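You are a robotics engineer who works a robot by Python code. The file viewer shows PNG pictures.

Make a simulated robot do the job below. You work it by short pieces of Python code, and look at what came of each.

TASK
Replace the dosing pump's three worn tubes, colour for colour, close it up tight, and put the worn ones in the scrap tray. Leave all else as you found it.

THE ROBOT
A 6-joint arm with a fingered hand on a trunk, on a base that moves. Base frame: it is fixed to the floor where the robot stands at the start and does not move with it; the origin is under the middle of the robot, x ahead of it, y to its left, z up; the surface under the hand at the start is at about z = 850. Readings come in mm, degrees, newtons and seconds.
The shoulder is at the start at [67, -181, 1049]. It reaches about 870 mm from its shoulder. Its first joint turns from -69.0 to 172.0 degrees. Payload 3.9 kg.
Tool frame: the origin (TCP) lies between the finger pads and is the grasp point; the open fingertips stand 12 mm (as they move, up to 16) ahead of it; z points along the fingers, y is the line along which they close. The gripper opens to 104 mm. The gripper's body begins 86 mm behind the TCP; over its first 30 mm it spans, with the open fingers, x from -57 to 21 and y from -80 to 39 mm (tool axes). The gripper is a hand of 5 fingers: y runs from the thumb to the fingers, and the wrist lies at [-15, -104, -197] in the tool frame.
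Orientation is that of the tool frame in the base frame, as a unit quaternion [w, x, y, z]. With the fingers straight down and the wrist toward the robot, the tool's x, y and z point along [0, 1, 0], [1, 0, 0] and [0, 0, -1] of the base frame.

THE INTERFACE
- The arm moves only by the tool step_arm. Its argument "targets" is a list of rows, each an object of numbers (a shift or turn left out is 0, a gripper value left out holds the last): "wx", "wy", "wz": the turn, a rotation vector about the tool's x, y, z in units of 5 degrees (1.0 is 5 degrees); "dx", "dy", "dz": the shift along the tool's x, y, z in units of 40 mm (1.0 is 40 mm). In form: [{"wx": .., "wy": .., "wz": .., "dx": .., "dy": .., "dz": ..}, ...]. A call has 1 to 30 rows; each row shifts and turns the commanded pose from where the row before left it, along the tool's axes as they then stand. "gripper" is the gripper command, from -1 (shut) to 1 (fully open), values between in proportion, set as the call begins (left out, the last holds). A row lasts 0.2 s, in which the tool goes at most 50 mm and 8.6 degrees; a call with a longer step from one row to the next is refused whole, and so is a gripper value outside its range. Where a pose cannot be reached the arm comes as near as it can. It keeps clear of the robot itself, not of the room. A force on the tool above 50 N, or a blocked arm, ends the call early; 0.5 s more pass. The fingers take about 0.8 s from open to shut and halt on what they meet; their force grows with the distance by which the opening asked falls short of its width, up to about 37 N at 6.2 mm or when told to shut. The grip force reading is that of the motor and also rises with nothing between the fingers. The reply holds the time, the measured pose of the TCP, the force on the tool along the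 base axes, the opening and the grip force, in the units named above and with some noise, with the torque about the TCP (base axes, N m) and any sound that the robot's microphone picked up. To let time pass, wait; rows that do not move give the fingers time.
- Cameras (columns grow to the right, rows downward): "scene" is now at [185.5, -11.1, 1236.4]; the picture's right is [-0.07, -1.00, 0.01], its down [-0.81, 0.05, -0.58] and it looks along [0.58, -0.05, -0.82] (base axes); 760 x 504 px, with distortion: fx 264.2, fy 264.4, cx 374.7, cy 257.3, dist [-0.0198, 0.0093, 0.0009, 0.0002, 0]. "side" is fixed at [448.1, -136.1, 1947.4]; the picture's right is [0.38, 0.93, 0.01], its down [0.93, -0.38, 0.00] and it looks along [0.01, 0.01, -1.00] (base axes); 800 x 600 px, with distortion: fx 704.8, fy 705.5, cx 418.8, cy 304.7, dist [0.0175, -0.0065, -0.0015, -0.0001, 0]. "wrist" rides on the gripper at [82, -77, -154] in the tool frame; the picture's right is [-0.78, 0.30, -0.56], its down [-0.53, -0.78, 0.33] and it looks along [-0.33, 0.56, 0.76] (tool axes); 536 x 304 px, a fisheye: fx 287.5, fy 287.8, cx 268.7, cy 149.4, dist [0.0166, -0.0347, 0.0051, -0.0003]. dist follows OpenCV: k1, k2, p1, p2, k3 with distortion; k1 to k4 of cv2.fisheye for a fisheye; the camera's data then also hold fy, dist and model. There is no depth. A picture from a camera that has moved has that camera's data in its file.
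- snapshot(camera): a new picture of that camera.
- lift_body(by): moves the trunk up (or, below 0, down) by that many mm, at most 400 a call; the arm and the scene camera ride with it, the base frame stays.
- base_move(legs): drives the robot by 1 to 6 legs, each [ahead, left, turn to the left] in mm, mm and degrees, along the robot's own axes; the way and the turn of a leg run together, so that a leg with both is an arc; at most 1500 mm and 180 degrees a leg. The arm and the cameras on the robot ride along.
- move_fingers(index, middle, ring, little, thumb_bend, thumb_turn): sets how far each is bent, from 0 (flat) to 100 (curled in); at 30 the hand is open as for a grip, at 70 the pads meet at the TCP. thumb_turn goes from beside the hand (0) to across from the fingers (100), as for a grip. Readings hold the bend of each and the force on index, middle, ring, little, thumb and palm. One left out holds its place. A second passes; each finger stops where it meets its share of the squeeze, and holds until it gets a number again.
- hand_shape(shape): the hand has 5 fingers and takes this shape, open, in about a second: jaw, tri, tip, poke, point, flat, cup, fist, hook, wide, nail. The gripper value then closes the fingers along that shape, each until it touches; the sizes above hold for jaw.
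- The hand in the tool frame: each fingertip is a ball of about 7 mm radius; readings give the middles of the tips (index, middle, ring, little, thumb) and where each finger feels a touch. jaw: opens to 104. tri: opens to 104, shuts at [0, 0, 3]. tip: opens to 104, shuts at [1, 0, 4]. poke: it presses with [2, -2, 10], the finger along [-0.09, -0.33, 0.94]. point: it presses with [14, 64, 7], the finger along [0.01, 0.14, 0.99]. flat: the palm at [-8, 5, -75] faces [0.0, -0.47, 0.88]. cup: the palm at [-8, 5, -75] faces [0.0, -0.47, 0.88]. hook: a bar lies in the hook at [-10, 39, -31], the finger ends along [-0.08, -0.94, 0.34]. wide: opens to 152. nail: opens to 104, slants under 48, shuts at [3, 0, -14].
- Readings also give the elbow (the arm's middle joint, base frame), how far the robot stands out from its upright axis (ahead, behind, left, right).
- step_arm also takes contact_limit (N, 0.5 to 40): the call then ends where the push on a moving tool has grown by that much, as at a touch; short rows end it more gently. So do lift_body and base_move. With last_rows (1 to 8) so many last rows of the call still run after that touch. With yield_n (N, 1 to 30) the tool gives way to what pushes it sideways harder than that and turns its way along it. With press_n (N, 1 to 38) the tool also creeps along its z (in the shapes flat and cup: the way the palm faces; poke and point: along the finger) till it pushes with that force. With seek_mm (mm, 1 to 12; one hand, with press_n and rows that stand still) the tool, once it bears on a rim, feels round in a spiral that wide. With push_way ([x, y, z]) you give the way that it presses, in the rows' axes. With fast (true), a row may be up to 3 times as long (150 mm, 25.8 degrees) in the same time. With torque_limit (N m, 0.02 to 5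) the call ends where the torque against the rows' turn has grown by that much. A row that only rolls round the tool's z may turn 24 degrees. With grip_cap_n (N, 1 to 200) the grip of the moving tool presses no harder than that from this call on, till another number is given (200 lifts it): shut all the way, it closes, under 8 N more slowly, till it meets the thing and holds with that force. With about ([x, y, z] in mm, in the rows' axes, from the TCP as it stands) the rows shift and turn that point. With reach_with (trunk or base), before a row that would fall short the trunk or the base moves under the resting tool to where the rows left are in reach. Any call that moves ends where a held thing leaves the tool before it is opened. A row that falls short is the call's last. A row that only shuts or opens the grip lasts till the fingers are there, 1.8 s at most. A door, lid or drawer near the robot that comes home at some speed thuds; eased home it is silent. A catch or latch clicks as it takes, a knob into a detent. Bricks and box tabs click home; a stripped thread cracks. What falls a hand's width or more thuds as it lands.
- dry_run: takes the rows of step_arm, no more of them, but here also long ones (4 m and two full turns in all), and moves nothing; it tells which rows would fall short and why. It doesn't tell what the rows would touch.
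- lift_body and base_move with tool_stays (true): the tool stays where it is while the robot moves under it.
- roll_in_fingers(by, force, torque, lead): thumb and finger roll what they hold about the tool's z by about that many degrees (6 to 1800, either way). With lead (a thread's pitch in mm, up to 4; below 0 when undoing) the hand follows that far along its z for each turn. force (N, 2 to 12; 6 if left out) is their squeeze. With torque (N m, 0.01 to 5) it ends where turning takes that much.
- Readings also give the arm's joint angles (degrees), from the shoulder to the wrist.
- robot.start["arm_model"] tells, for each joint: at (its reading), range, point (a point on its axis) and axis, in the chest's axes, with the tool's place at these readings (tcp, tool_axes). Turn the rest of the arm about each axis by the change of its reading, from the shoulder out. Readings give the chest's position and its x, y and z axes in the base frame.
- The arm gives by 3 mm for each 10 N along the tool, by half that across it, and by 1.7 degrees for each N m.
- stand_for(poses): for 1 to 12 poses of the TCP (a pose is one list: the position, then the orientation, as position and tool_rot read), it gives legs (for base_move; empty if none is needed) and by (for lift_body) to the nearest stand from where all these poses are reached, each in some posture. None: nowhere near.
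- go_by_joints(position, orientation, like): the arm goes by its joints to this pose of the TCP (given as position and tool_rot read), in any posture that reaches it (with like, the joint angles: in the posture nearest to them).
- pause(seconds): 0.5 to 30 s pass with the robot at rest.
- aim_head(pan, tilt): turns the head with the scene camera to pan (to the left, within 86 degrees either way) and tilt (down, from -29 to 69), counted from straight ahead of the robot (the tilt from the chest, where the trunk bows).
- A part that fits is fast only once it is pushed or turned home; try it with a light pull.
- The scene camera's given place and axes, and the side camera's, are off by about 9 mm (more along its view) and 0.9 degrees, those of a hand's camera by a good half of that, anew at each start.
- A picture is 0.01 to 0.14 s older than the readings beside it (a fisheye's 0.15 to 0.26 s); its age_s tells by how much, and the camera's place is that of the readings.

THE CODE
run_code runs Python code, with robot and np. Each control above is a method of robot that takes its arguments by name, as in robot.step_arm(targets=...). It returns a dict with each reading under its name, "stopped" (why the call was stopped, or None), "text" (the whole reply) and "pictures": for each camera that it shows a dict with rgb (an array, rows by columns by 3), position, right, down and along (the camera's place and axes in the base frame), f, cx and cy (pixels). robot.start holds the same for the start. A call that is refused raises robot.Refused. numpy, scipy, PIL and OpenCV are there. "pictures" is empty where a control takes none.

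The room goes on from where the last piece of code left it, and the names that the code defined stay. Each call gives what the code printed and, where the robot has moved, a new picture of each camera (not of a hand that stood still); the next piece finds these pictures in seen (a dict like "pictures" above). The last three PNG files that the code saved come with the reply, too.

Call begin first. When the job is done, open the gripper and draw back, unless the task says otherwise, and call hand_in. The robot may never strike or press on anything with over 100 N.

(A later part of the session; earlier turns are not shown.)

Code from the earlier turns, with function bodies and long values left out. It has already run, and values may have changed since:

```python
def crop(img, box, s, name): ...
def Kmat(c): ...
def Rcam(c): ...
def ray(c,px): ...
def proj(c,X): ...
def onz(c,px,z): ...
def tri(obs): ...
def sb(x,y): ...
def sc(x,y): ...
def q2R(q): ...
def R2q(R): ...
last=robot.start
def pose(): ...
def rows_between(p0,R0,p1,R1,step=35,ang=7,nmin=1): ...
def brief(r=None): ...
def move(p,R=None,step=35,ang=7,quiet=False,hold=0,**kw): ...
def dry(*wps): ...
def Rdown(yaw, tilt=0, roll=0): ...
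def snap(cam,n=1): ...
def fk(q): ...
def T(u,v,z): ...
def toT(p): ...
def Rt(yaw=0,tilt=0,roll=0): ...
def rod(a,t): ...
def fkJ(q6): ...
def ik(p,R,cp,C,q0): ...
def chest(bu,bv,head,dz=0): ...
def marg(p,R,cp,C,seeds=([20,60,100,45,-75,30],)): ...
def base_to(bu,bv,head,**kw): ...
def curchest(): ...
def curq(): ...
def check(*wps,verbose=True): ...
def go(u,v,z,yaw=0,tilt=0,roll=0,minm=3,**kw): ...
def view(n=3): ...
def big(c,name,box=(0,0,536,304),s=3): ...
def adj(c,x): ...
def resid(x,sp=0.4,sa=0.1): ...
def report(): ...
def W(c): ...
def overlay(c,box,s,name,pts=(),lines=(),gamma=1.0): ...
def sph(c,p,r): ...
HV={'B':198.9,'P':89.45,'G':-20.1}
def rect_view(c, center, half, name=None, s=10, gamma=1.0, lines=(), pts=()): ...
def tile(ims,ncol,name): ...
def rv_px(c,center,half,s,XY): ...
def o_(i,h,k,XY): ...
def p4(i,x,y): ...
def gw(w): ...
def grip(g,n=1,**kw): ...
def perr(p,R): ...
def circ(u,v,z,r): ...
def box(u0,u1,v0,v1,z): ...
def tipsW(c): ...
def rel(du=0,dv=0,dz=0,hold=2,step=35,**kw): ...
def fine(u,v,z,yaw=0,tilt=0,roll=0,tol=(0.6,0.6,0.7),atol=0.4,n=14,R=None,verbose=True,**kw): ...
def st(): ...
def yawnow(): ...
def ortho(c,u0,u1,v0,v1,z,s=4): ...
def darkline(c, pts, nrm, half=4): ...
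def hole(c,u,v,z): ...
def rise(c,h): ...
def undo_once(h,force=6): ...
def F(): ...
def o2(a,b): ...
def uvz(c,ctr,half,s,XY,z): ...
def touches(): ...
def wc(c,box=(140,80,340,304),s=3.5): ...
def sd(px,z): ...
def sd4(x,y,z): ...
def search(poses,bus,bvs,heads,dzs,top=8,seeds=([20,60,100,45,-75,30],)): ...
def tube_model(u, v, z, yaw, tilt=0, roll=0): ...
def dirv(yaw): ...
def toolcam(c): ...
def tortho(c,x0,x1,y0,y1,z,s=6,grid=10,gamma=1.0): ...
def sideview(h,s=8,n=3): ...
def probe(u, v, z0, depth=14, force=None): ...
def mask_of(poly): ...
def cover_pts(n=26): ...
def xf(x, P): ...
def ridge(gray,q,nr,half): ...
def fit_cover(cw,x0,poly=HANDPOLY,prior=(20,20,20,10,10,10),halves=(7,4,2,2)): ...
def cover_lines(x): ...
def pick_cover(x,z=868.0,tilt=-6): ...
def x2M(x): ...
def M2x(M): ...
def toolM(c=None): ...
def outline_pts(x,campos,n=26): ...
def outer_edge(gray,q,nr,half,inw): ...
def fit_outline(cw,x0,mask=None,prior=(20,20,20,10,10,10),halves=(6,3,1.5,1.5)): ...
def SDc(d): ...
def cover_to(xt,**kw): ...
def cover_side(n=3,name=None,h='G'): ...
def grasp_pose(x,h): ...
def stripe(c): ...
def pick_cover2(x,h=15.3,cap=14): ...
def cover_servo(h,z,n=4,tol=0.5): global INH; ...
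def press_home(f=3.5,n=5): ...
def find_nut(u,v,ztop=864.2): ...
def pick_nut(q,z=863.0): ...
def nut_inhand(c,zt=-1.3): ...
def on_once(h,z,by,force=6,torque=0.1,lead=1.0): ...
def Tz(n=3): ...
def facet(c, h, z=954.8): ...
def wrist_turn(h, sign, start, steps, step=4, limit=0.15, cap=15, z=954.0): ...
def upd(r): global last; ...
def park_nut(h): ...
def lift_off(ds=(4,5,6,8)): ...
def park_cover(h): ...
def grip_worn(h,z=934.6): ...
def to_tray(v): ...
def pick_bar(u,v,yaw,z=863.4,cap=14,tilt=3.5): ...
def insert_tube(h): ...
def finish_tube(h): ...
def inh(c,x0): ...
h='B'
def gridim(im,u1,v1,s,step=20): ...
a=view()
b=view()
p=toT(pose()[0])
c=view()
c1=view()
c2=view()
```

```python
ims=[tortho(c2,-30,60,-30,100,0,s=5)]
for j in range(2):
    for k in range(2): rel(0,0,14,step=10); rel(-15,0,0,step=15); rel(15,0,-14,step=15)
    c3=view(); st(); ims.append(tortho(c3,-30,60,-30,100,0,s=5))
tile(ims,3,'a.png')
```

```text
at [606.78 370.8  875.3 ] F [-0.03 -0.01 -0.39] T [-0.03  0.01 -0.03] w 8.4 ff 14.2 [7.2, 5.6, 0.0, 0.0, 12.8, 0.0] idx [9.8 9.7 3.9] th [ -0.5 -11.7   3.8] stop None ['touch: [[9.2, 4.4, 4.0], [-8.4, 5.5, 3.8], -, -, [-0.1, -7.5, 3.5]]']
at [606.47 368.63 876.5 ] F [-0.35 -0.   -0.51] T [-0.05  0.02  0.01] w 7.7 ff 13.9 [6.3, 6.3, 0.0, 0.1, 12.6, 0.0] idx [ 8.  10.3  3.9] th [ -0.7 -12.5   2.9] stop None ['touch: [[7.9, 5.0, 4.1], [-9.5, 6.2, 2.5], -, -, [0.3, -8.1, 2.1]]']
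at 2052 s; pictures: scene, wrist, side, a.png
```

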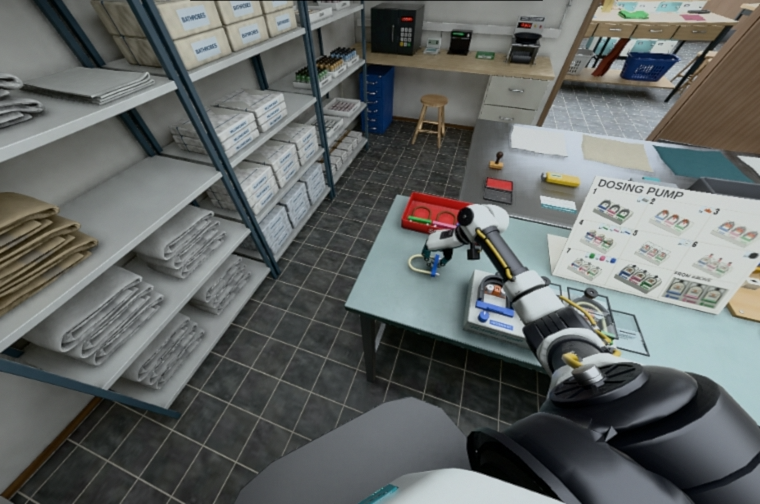

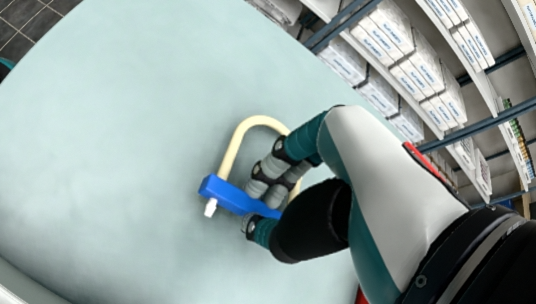

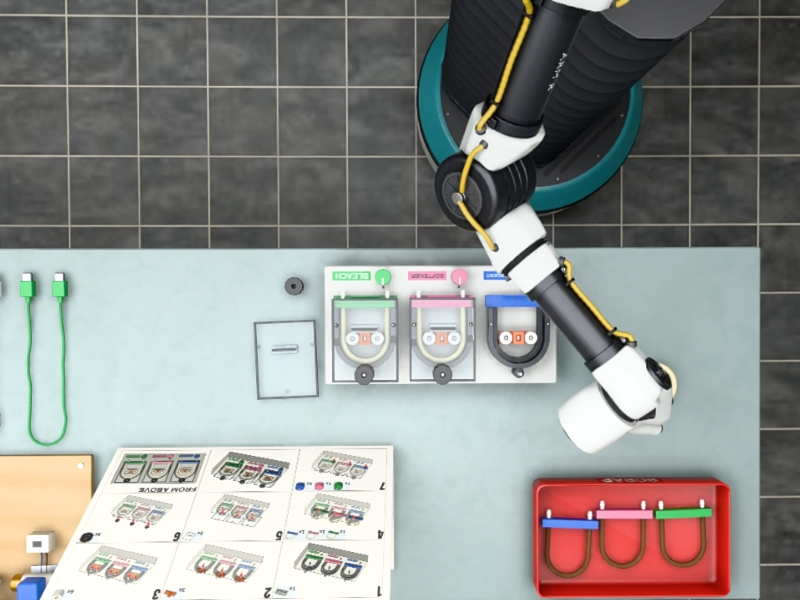

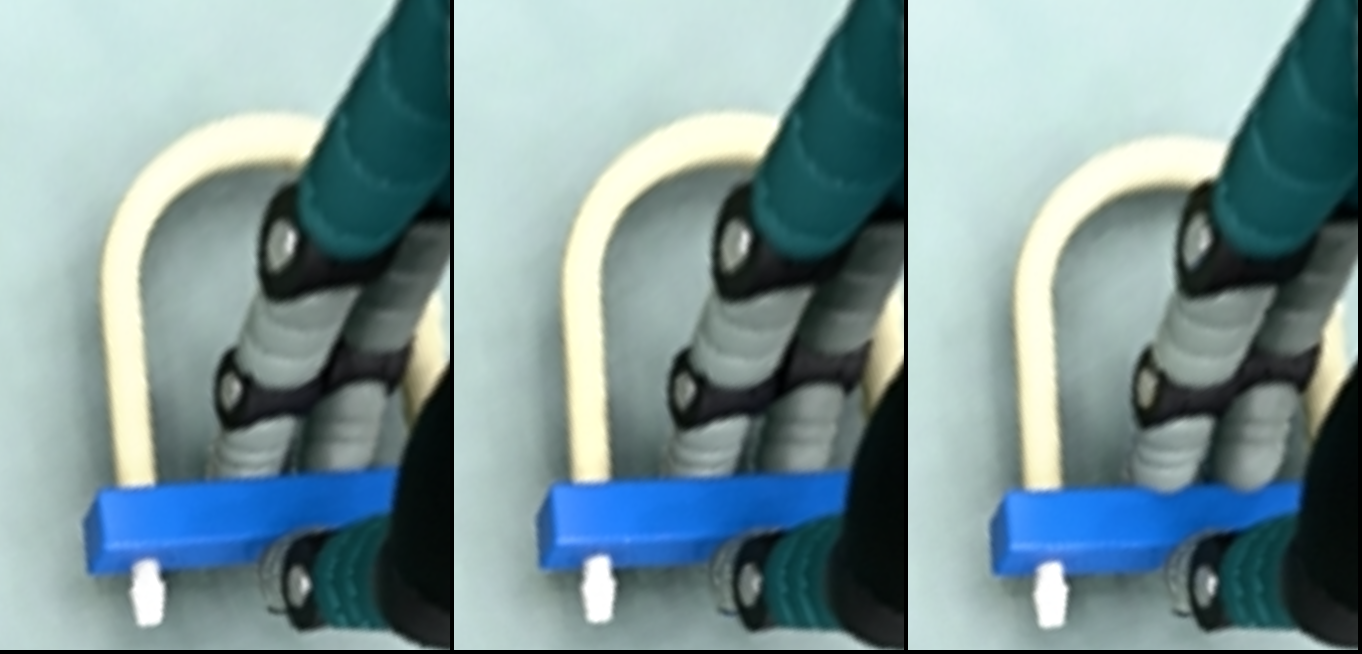

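```python
go(605.5,370,874,87,-2,quiet=True,step=5)
r=rel(0,0,-14,step=1.2,contact_limit=2.5); st()
grip(gw(24),2); rel(0,0,25,step=8)
go(630,395,920,90,quiet=True); a=view()
tile([gridim(ortho(W(k),550,665,340,465,863.5,6),665,465,6,10) for k in (a,)],1,'a.png')
```

```text
at [605.03 371.93 865.4 ] F [ 0.37 -0.39  1.2 ] T [-0.02 -0.02  0.01] w 7.6 ff 14.2 [6.3, 6.5, 0.0, 0.1, 12.8, 0.0] idx [ 9.1 10.5  4.2] th [ -0.7 -12.5   2.9] stop stopped in row 9: the force on the tool changed by as much as was asked; the commanded pose now lies on the row's line, as far along as the tool got ['touch: [[7.7, 5.4, 3.8], [-8.7, 5.8, 2.4], -, -, [-0.2, -7.7, 2.1]]']
at 2059 s; pictures: scene, wrist, side, a.png
```

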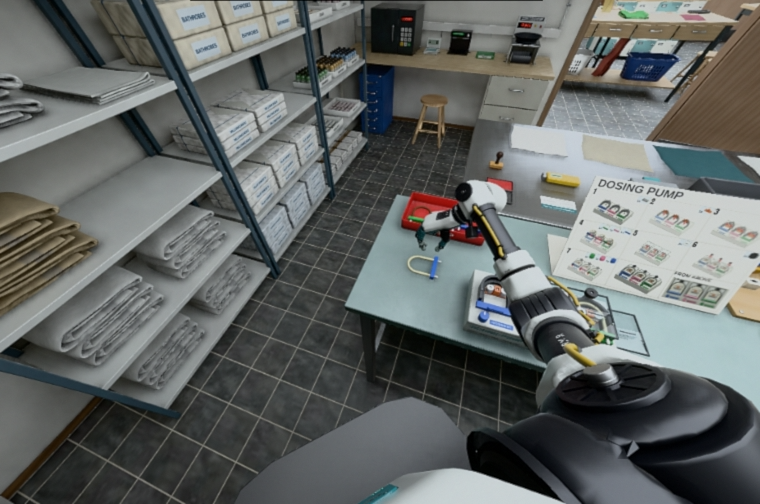

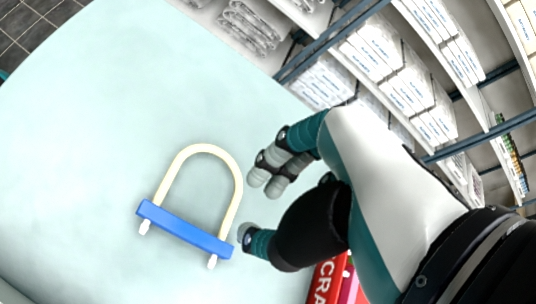

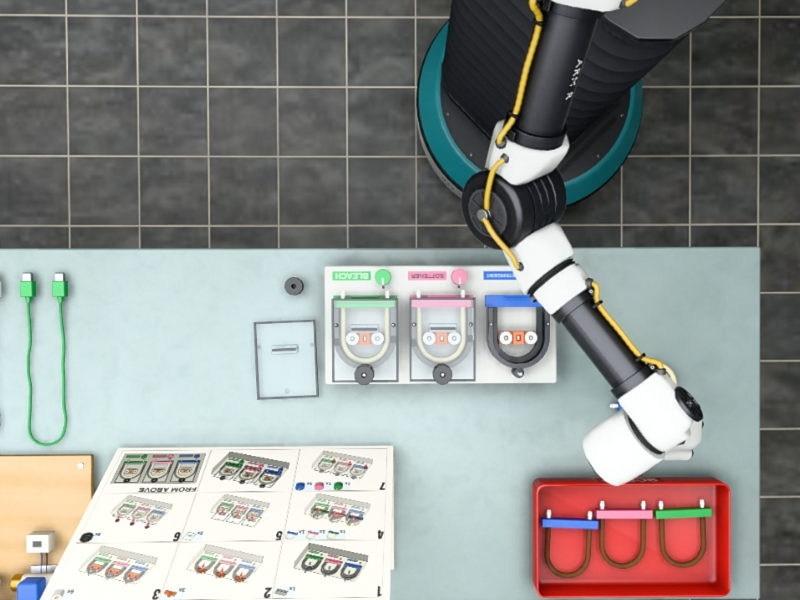

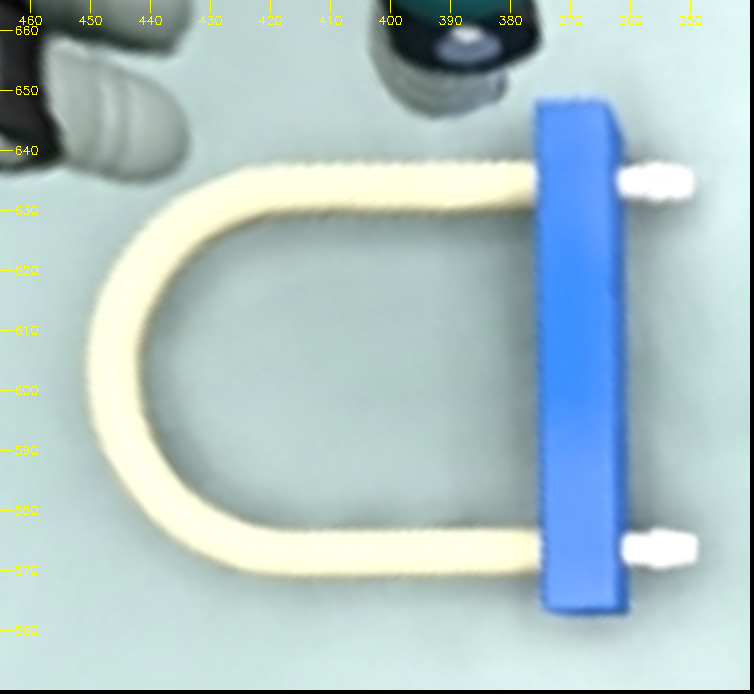

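```python
def shake(n=2,reg=(-30,60,-30,100)):
    ims=[]
    for j in range(n):
        for k in range(2): rel(0,0,14,step=10); rel(-15,0,0,step=15); rel(15,0,-14,step=15)
        c3=view(); st(); ims.append(tortho(c3,*reg,0,s=5))
    return ims
grip(gw(22))
go(605.7,370,900,90.6,1,quiet=True); fine(605.7,370,878,90.6,1,tol=(1,1,1.5),n=6,verbose=False)
fine(605.7,370,862.6,90.6,1,contact_limit=3,tol=(0.7,0.7,0.4),n=10); st()
grip(-1,6,grip_cap_n=5); grip(-1,3,grip_cap_n=8); st(); c=view()
rel(0,0,15,step=4); st(); c1=view()
ims=[tortho(k,-30,60,-30,100,0,s=5) for k in (c,c1)]+shake(2)
tile(ims,4,'a.png')
```

```text
fine 5 at [605.32 369.35 862.4 ] err [0.38 0.65 0.2 ] [-0.1   0.17  0.16] F [-0.56  0.35  0.04] None
at [605.32 369.35 862.4 ] F [-0.56  0.35  0.04] T [-0.01 -0.02 -0.04] w 22.6 ff 0.0 [0.1, 0.0, 0.0, 0.0, 0.1, 0.0] idx [ 9.7 18.   3.6] th [  0.2 -19.1   2.6] stop None []
at [605.28 369.44 862.5 ] F [-0.37 -0.03  0.36] T [-0.01 -0.05 -0.05] w 6.9 ff 8.5 [3.8, 4.0, 0.0, 0.0, 8.0, 0.0] idx [8.7 9.4 4.5] th [  0.3 -13.1   3.3] stop None ['touch: [[9.2, 5.6, 4.1], [-8.7, 5.0, 3.5], -, -, [-0.7, -8.4, 3.1]]']
at [606.93 369.89 875.9 ] F [ 0.26 -0.23  0.  ] T [ 0.01  0.   -0.04] w 6.8 ff 8.1 [4.0, 4.0, 0.0, 0.0, 7.9, 0.0] idx [8.7 9.4 4.5] th [  0.3 -13.1   3.3] stop None ['touch: [[9.4, 5.4, 4.3], [-9.4, 4.9, 3.2], -, -, [0.8, -7.4, 3.4]]']
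at [606.52 368.76 876.4 ] F [ 0.6  -0.09 -0.6 ] T [0.02 0.01 0.01] w 6.4 ff 8.0 [4.5, 3.7, 0.0, 0.0, 8.2, 0.0] idx [9.4 9.8 3.8] th [  0.7 -12.7   3.6] stop None ['touch: [[9.4, 4.6, 4.6], [-8.3, 5.3, 4.2], -, -, [1.1, -7.9, 3.4]]']
at [606.2  370.89 877.7 ] F [-0.01  0.27 -0.22] T [-0.02  0.    0.  ] w 7.3 ff 8.3 [4.0, 4.1, 0.0, 0.0, 8.2, 0.0] idx [8.5 9.3 3.7] th [  0.1 -12.5   3.1] stop None ['touch: [[9.2, 4.2, 4.1], [-8.1, 4.5, 4.2], -, -, [0.0, -8.2, 3.3]]']
at 2083 s; pictures: scene, wrist, side, a.png
```

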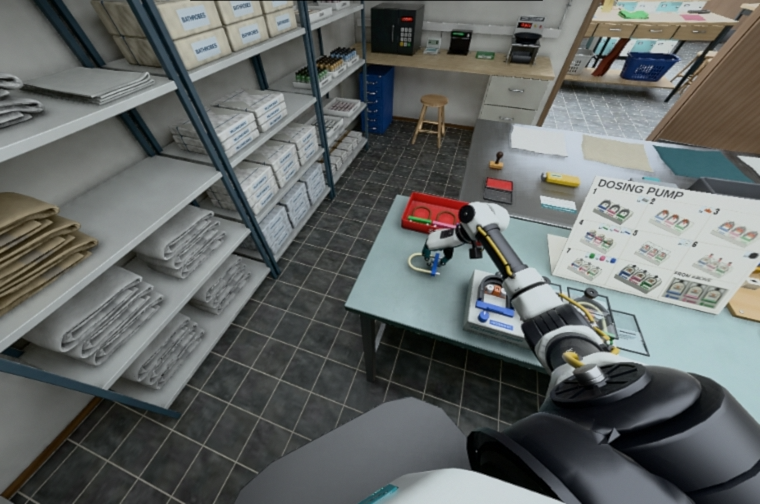

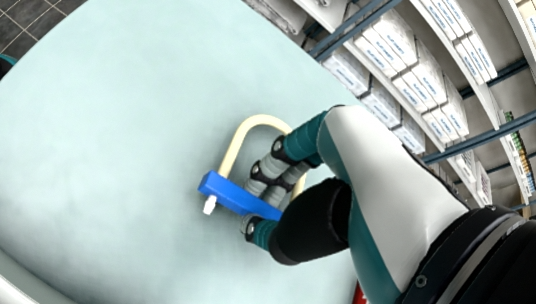

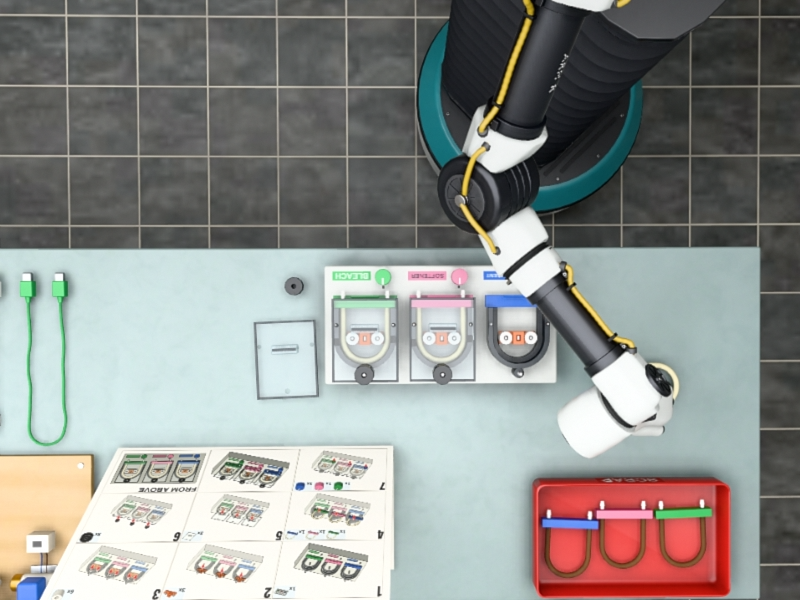

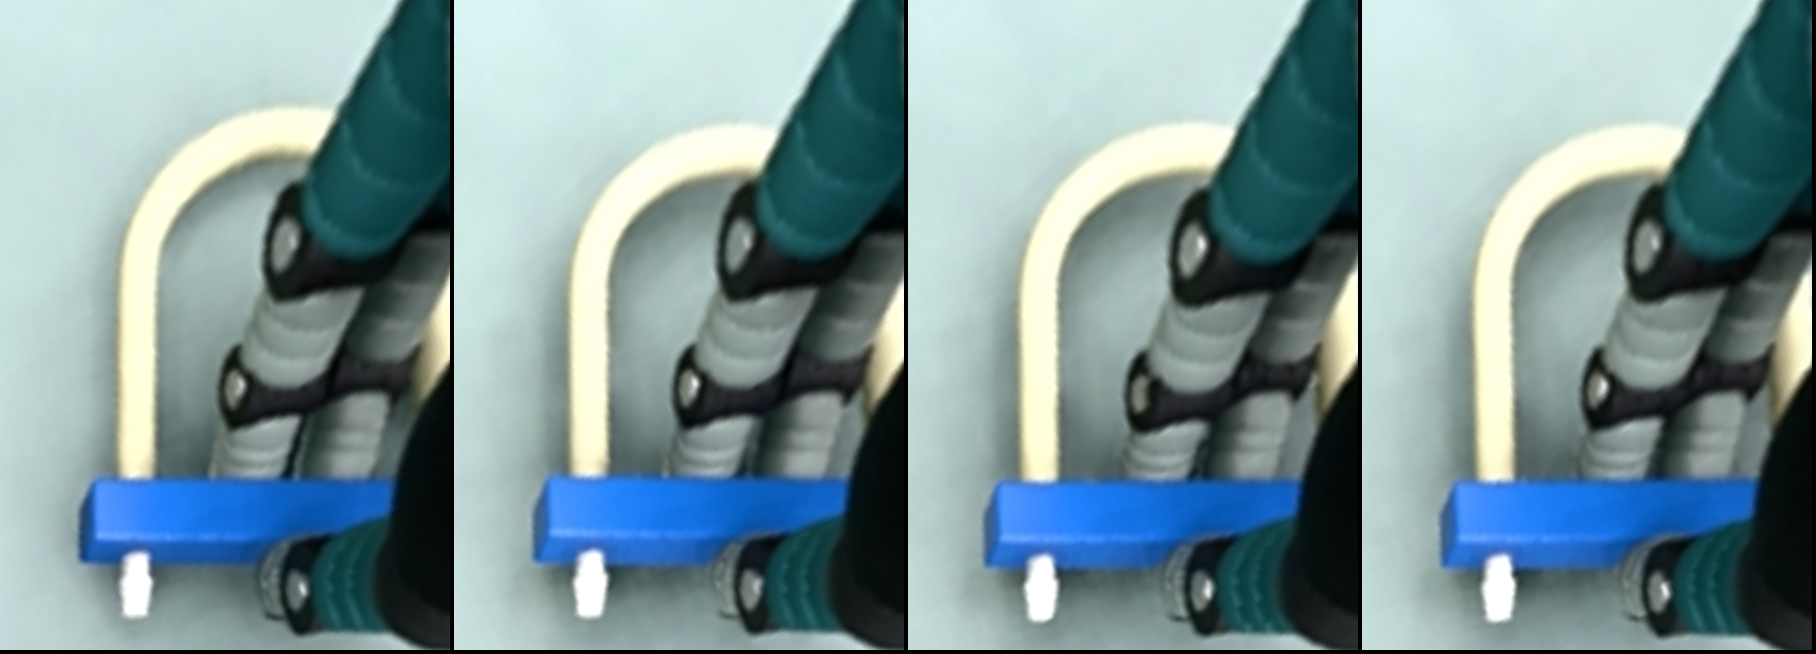

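```python
go(606,372,930,88,0,quiet=True,step=12); go(610,380,995,80,-1,quiet=True,step=15); go(640,420,1000,40,-1,quiet=True,step=15,ang=4); st(); a=view()
base_to(-72,338,10); st(); b=view(); print(yawnow())
go(490,HV[h],990,0,-3,quiet=True,step=15); 
fine(477.3,HV[h],958,0,-3.2,contact_limit=3,tol=(0.8,0.8,1.5),n=6); c=view()
tile([tortho(k,-30,60,-30,100,0,s=5) for k in (a,b,c)]+[sideview(h,5)],4,'a.png')
```

```text
at [ 641.05  420.78 1001.5 ] F [ 0.3  -0.74 -1.  ] T [0.   0.   0.01] w 7.3 ff 8.1 [4.0, 4.1, 0.1, 0.0, 8.2, 0.0] idx [8.5 9.3 3.7] th [  0.1 -12.5   3.1] stop None ['touch: [[9.4, 5.0, 3.6], [-7.8, 4.6, 3.3], -, -, [0.3, -8.3, 3.2]]']
base [-72.68 342.19] 10.4 None
at [516.49  28.88 998.9 ] F [-0.37  0.39  0.5 ] T [ 0.03 -0.03  0.  ] w 7.7 ff 7.9 [4.0, 4.0, 0.1, 0.0, 7.9, 0.1] idx [8.5 9.3 3.7] th [  0.1 -12.5   3.1] stop None ['touch: [[9.5, 5.7, 4.5], [-7.7, 5.2, 4.4], -, -, [-0.2, -8.2, 3.0]]']
6.150238467383941
fine 1 at [476.64 199.05 958.7 ] err [ 0.66 -0.15 -0.7 ] [0.01 0.11 0.27] F [ 0.15  0.11 -0.64] None
at 2097 s; pictures: scene, wrist, side
```

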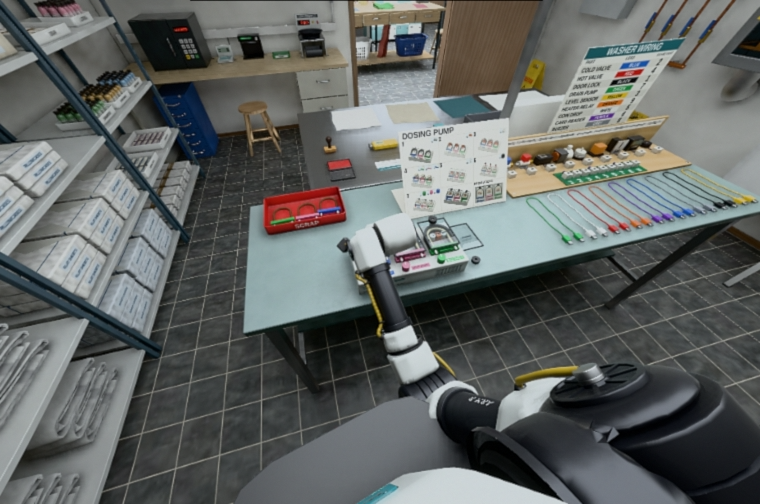

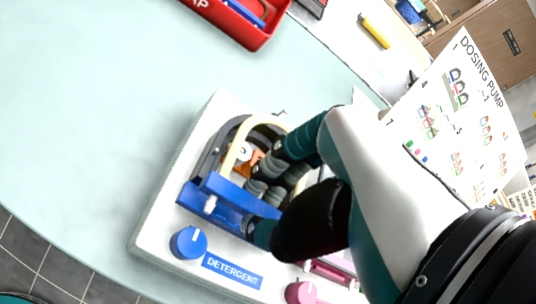

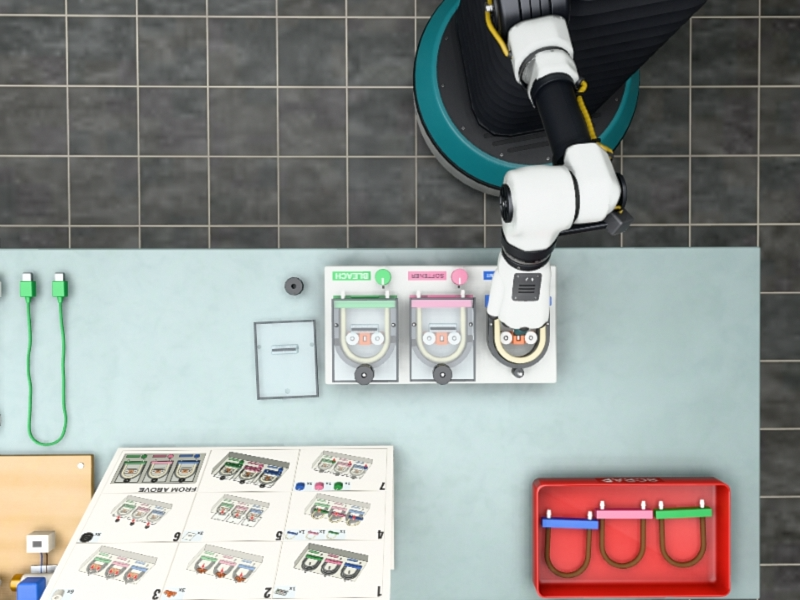

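```python
fine(477.0,HV[h],952,0,-3.2,contact_limit=3,tol=(0.5,0.5,1.0),n=8); c4=view()
tile([tortho(k,-30,60,-30,100,0,s=5) for k in (a,b,c4)],3,'b.png')
tile([tortho(c4,-30,60,-30,100,0.4,s=8),sideview(h)],2,'c.png')
```

```text
fine 1 at [477.5  198.53 951.6 ] err [-0.5   0.37  0.4 ] [ 0.12  0.04 -0.14] F [-0.04  0.24 -0.52] None
at 2099 s; pictures: scene, wrist, side, b.png, c.png
```

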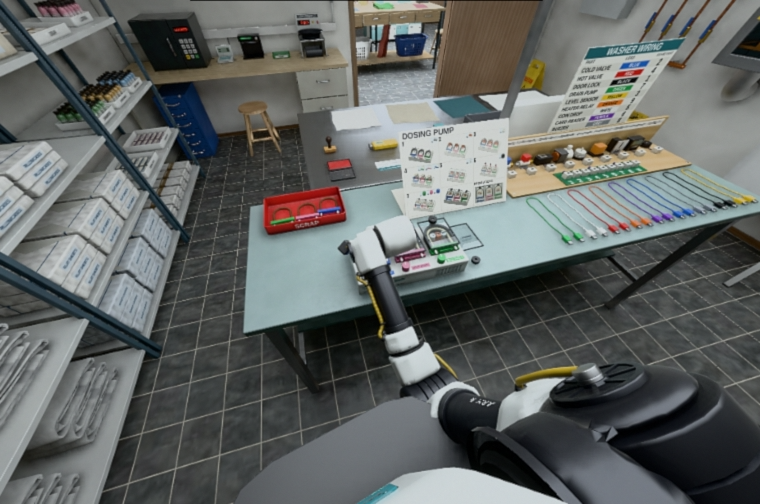

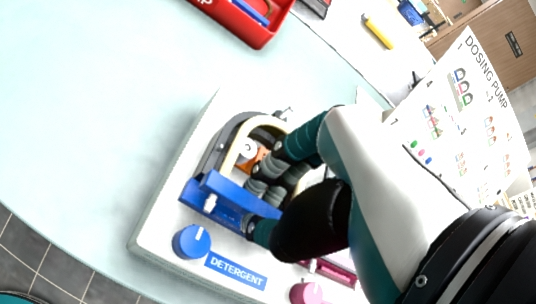

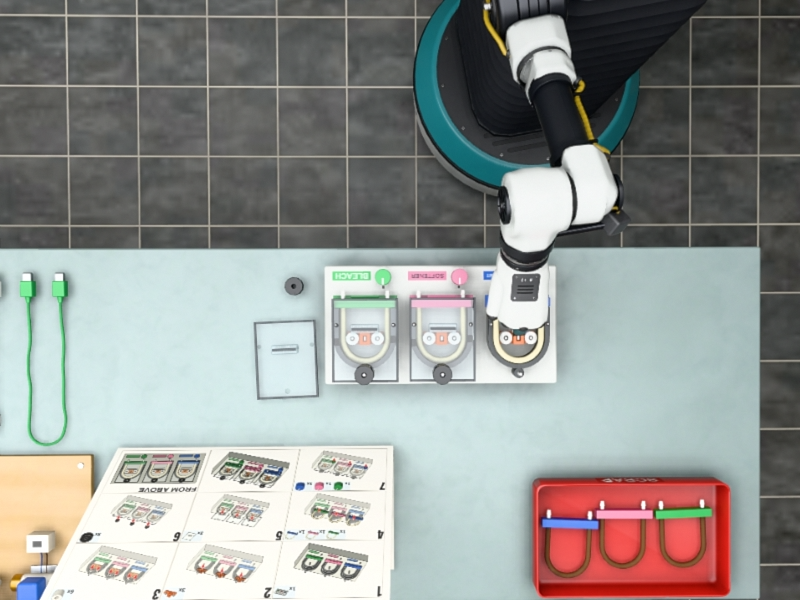

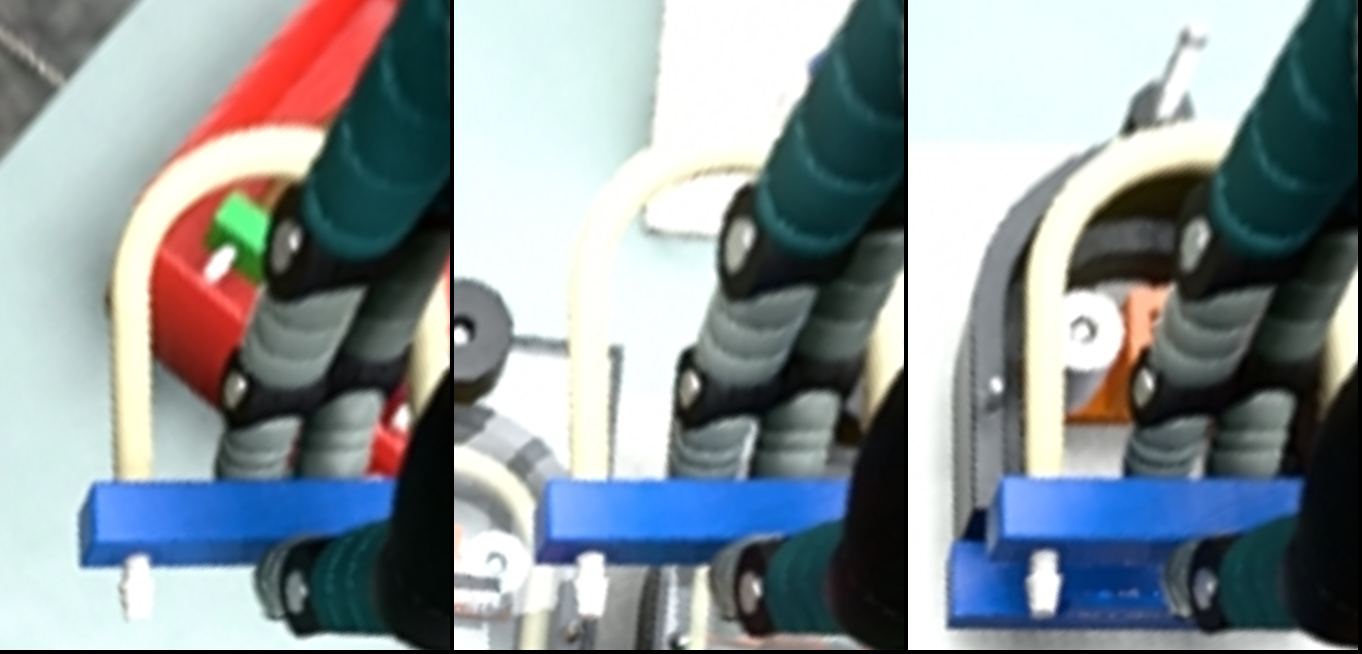

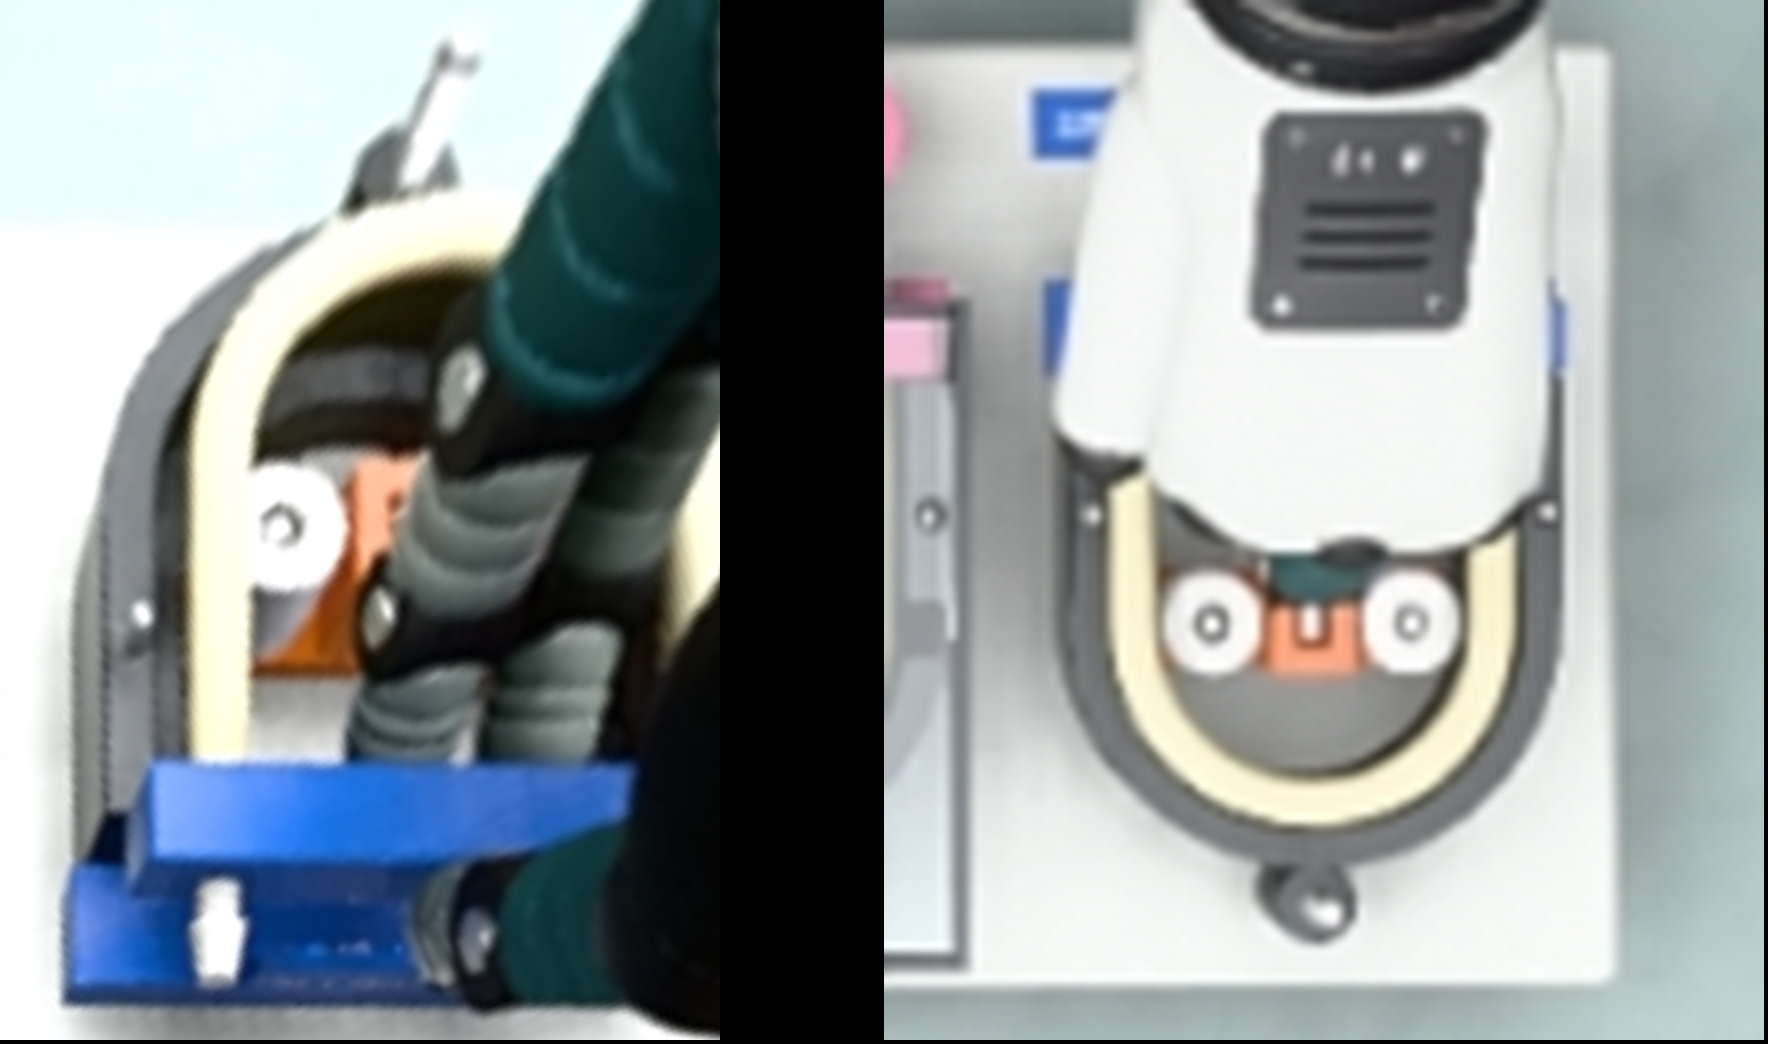

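```python
fine(477.5,HV[h]+1.0,950,0,-3.2,contact_limit=3,tol=(0.5,0.4,1.0),n=10)
r=rel(0.5,0,-8,step=1.5,contact_limit=3); st(); assert not r['stopped']
c=view(2); tile([tortho(c,-30,60,-30,100,0.4,s=8),sideview(h)],2,'a.png')
```

```text
fine 5 at [477.55 199.74 949.9 ] err [-0.05  0.16  0.1 ] [-0.26 -0.11 -0.31] F [ 0.05 -0.29 -0.08] None
at [477.51 199.83 943.2 ] F [0.01 0.07 0.28] T [ 0.01 -0.03  0.  ] w 5.8 ff 8.0 [2.8, 5.1, 0.0, 0.0, 7.9, 0.0] idx [ 8.2 10.4  4.4] th [ -0.3 -13.    2.9] stop None ['touch: [[9.1, 5.0, 3.8], [-7.8, 5.0, 3.4], -, -, [-0.2, -7.4, 2.3]]']
at 2105 s; pictures: scene, wrist, side, a.png
```

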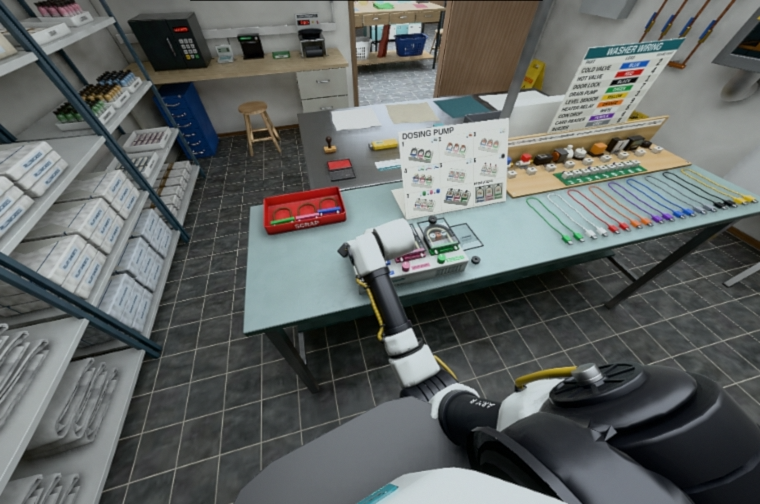

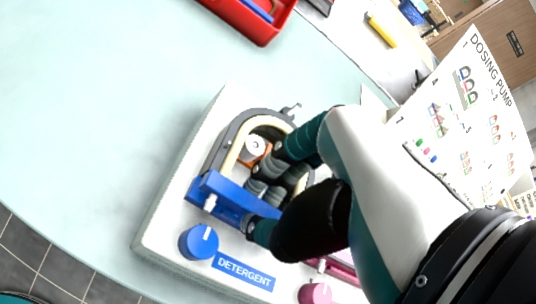

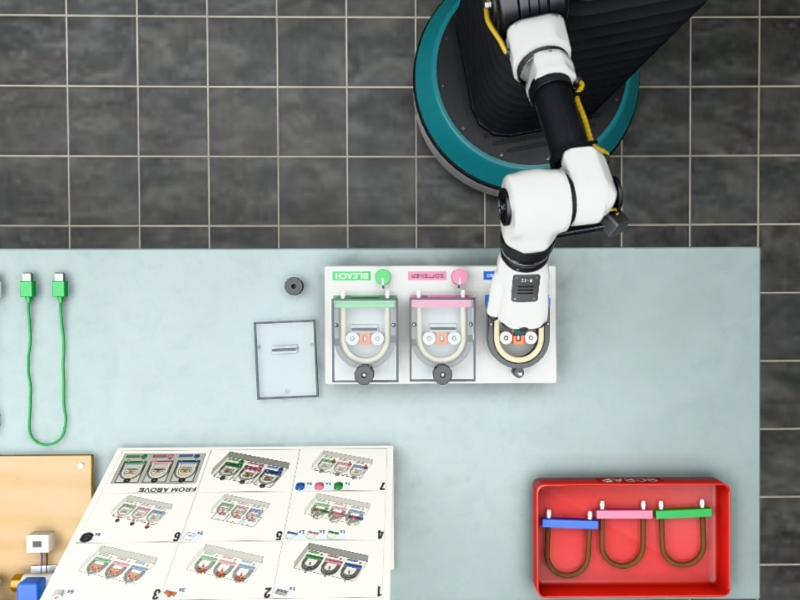

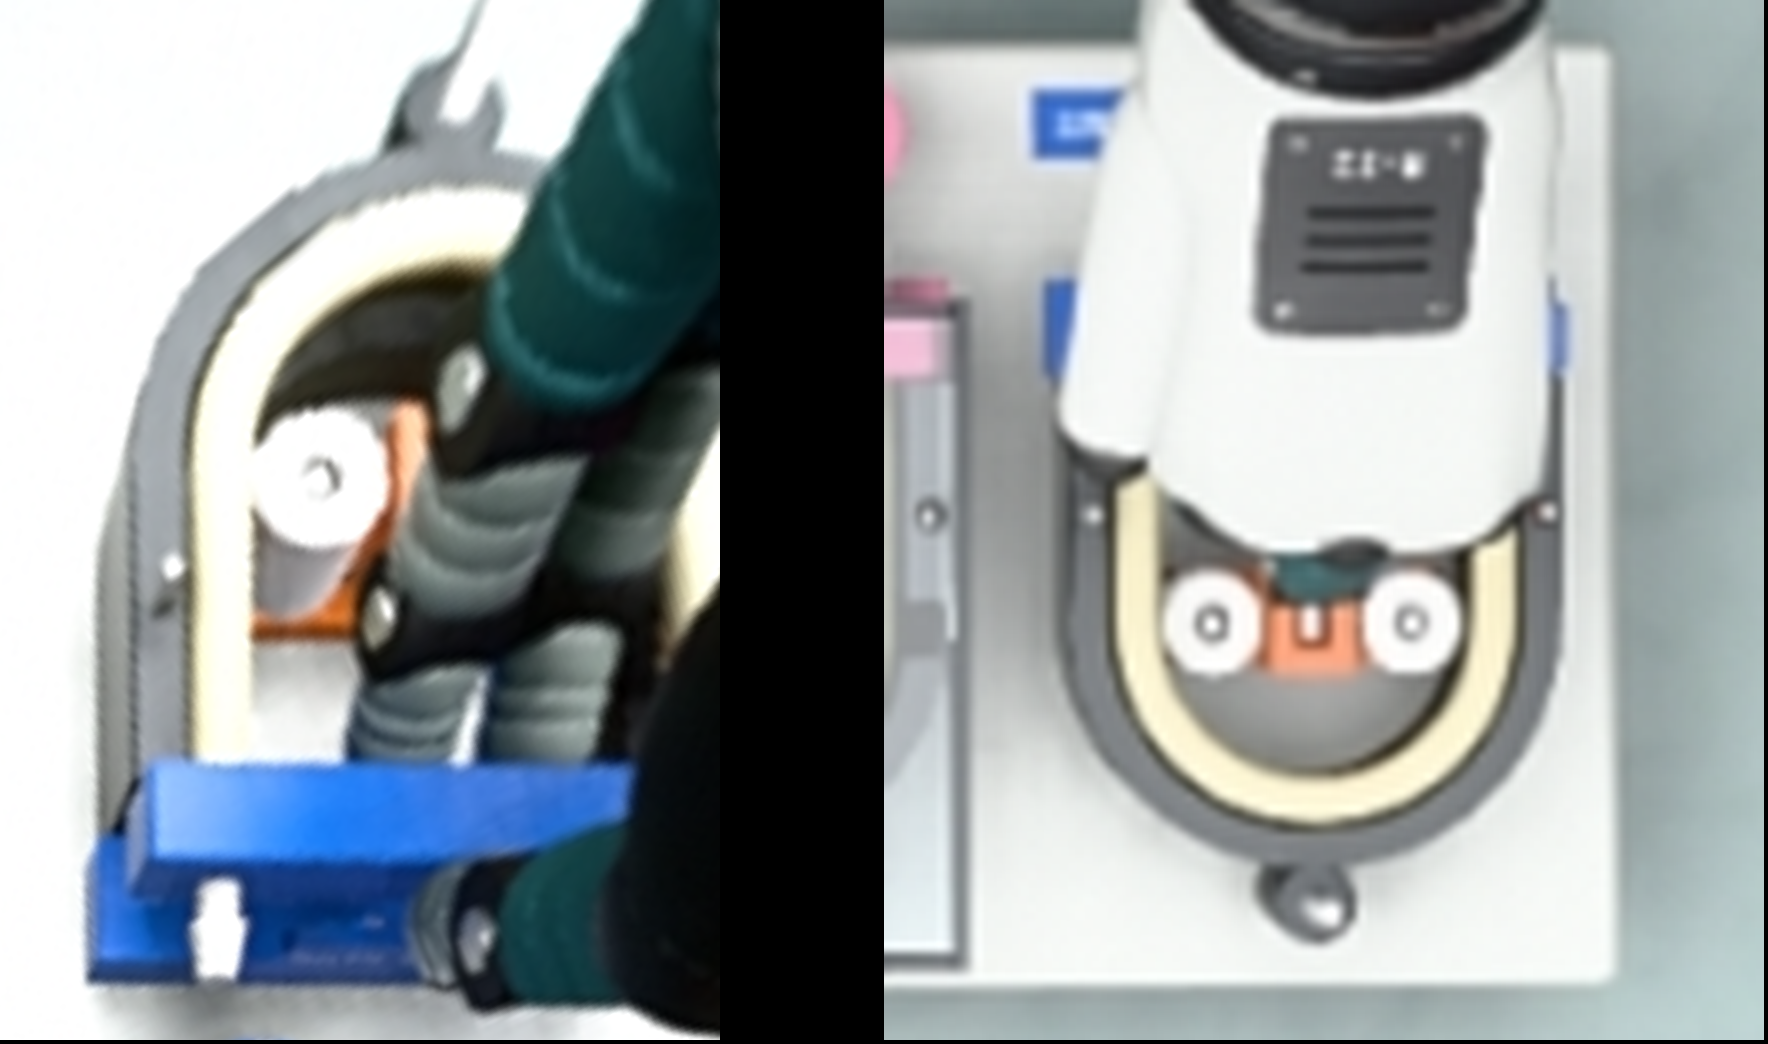

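```python
rel(0,0,-2,hold=3); st()
for i in range(4):
    rel(0.6,0,0,hold=3)
    if F()[0]<-0.9: break
st(); rel(-0.6,0,0)
for i in range(12):
    rel(0,0,-1,hold=3)
    if F()[2]>2.0: break
st(); touches()
c=view(2); tile([tortho(c,-30,60,-30,100,0.4,s=8),sideview(h)],2,'b.png')
```

```text
at [477.76 199.5  939.6 ] F [-0.3   0.26 -0.11] T [0.01 0.03 0.  ] w 5.8 ff 7.6 [3.0, 5.1, 0.1, 0.0, 7.9, 0.1] idx [ 8.2 10.4  4.4] th [ -0.3 -13.    2.9] stop None ['touch: [[8.5, 5.0, 3.9], [-8.3, 4.9, 2.9], -, -, [0.1, -7.3, 2.6]]']
at [480.15 200.25 940.2 ] F [-2.05  0.09 -0.43] T [-0.03  0.04  0.01] w 6.4 ff 8.5 [2.8, 4.0, 0.0, 0.0, 8.7, 0.1] idx [ 8.2 10.4  4.4] th [  0.  -13.1   3.5] stop None ['touch: [[8.5, 5.7, 4.0], [-8.9, 5.3, 3.9], -, -, [-0.3, -8.0, 2.7]]']
at [479.29 200.23 937.9 ] F [-0.87  0.63  4.15] T [-0.    0.06  0.01] w 7.4 ff 7.9 [3.7, 4.7, 0.1, 0.1, 13.3, 0.0] idx [ 8.2 10.4  4.4] th [  0.  -13.1   3.5] stop None ['touch: [[8.4, 5.2, 4.0], [-9.3, 5.2, 4.7], -, -, [-0.3, -9.1, 5.1]]']
['touch: [[8.4, 5.2, 4.0], [-9.3, 5.2, 4.7], -, -, [-0.3, -9.1, 5.1]]'] [[8.2, 10.4, 4.4], [-8.7, 9.9, 4.0], [0.0, -13.1, 3.5]]
at 2116 s; pictures: scene, wrist, side, b.png
```

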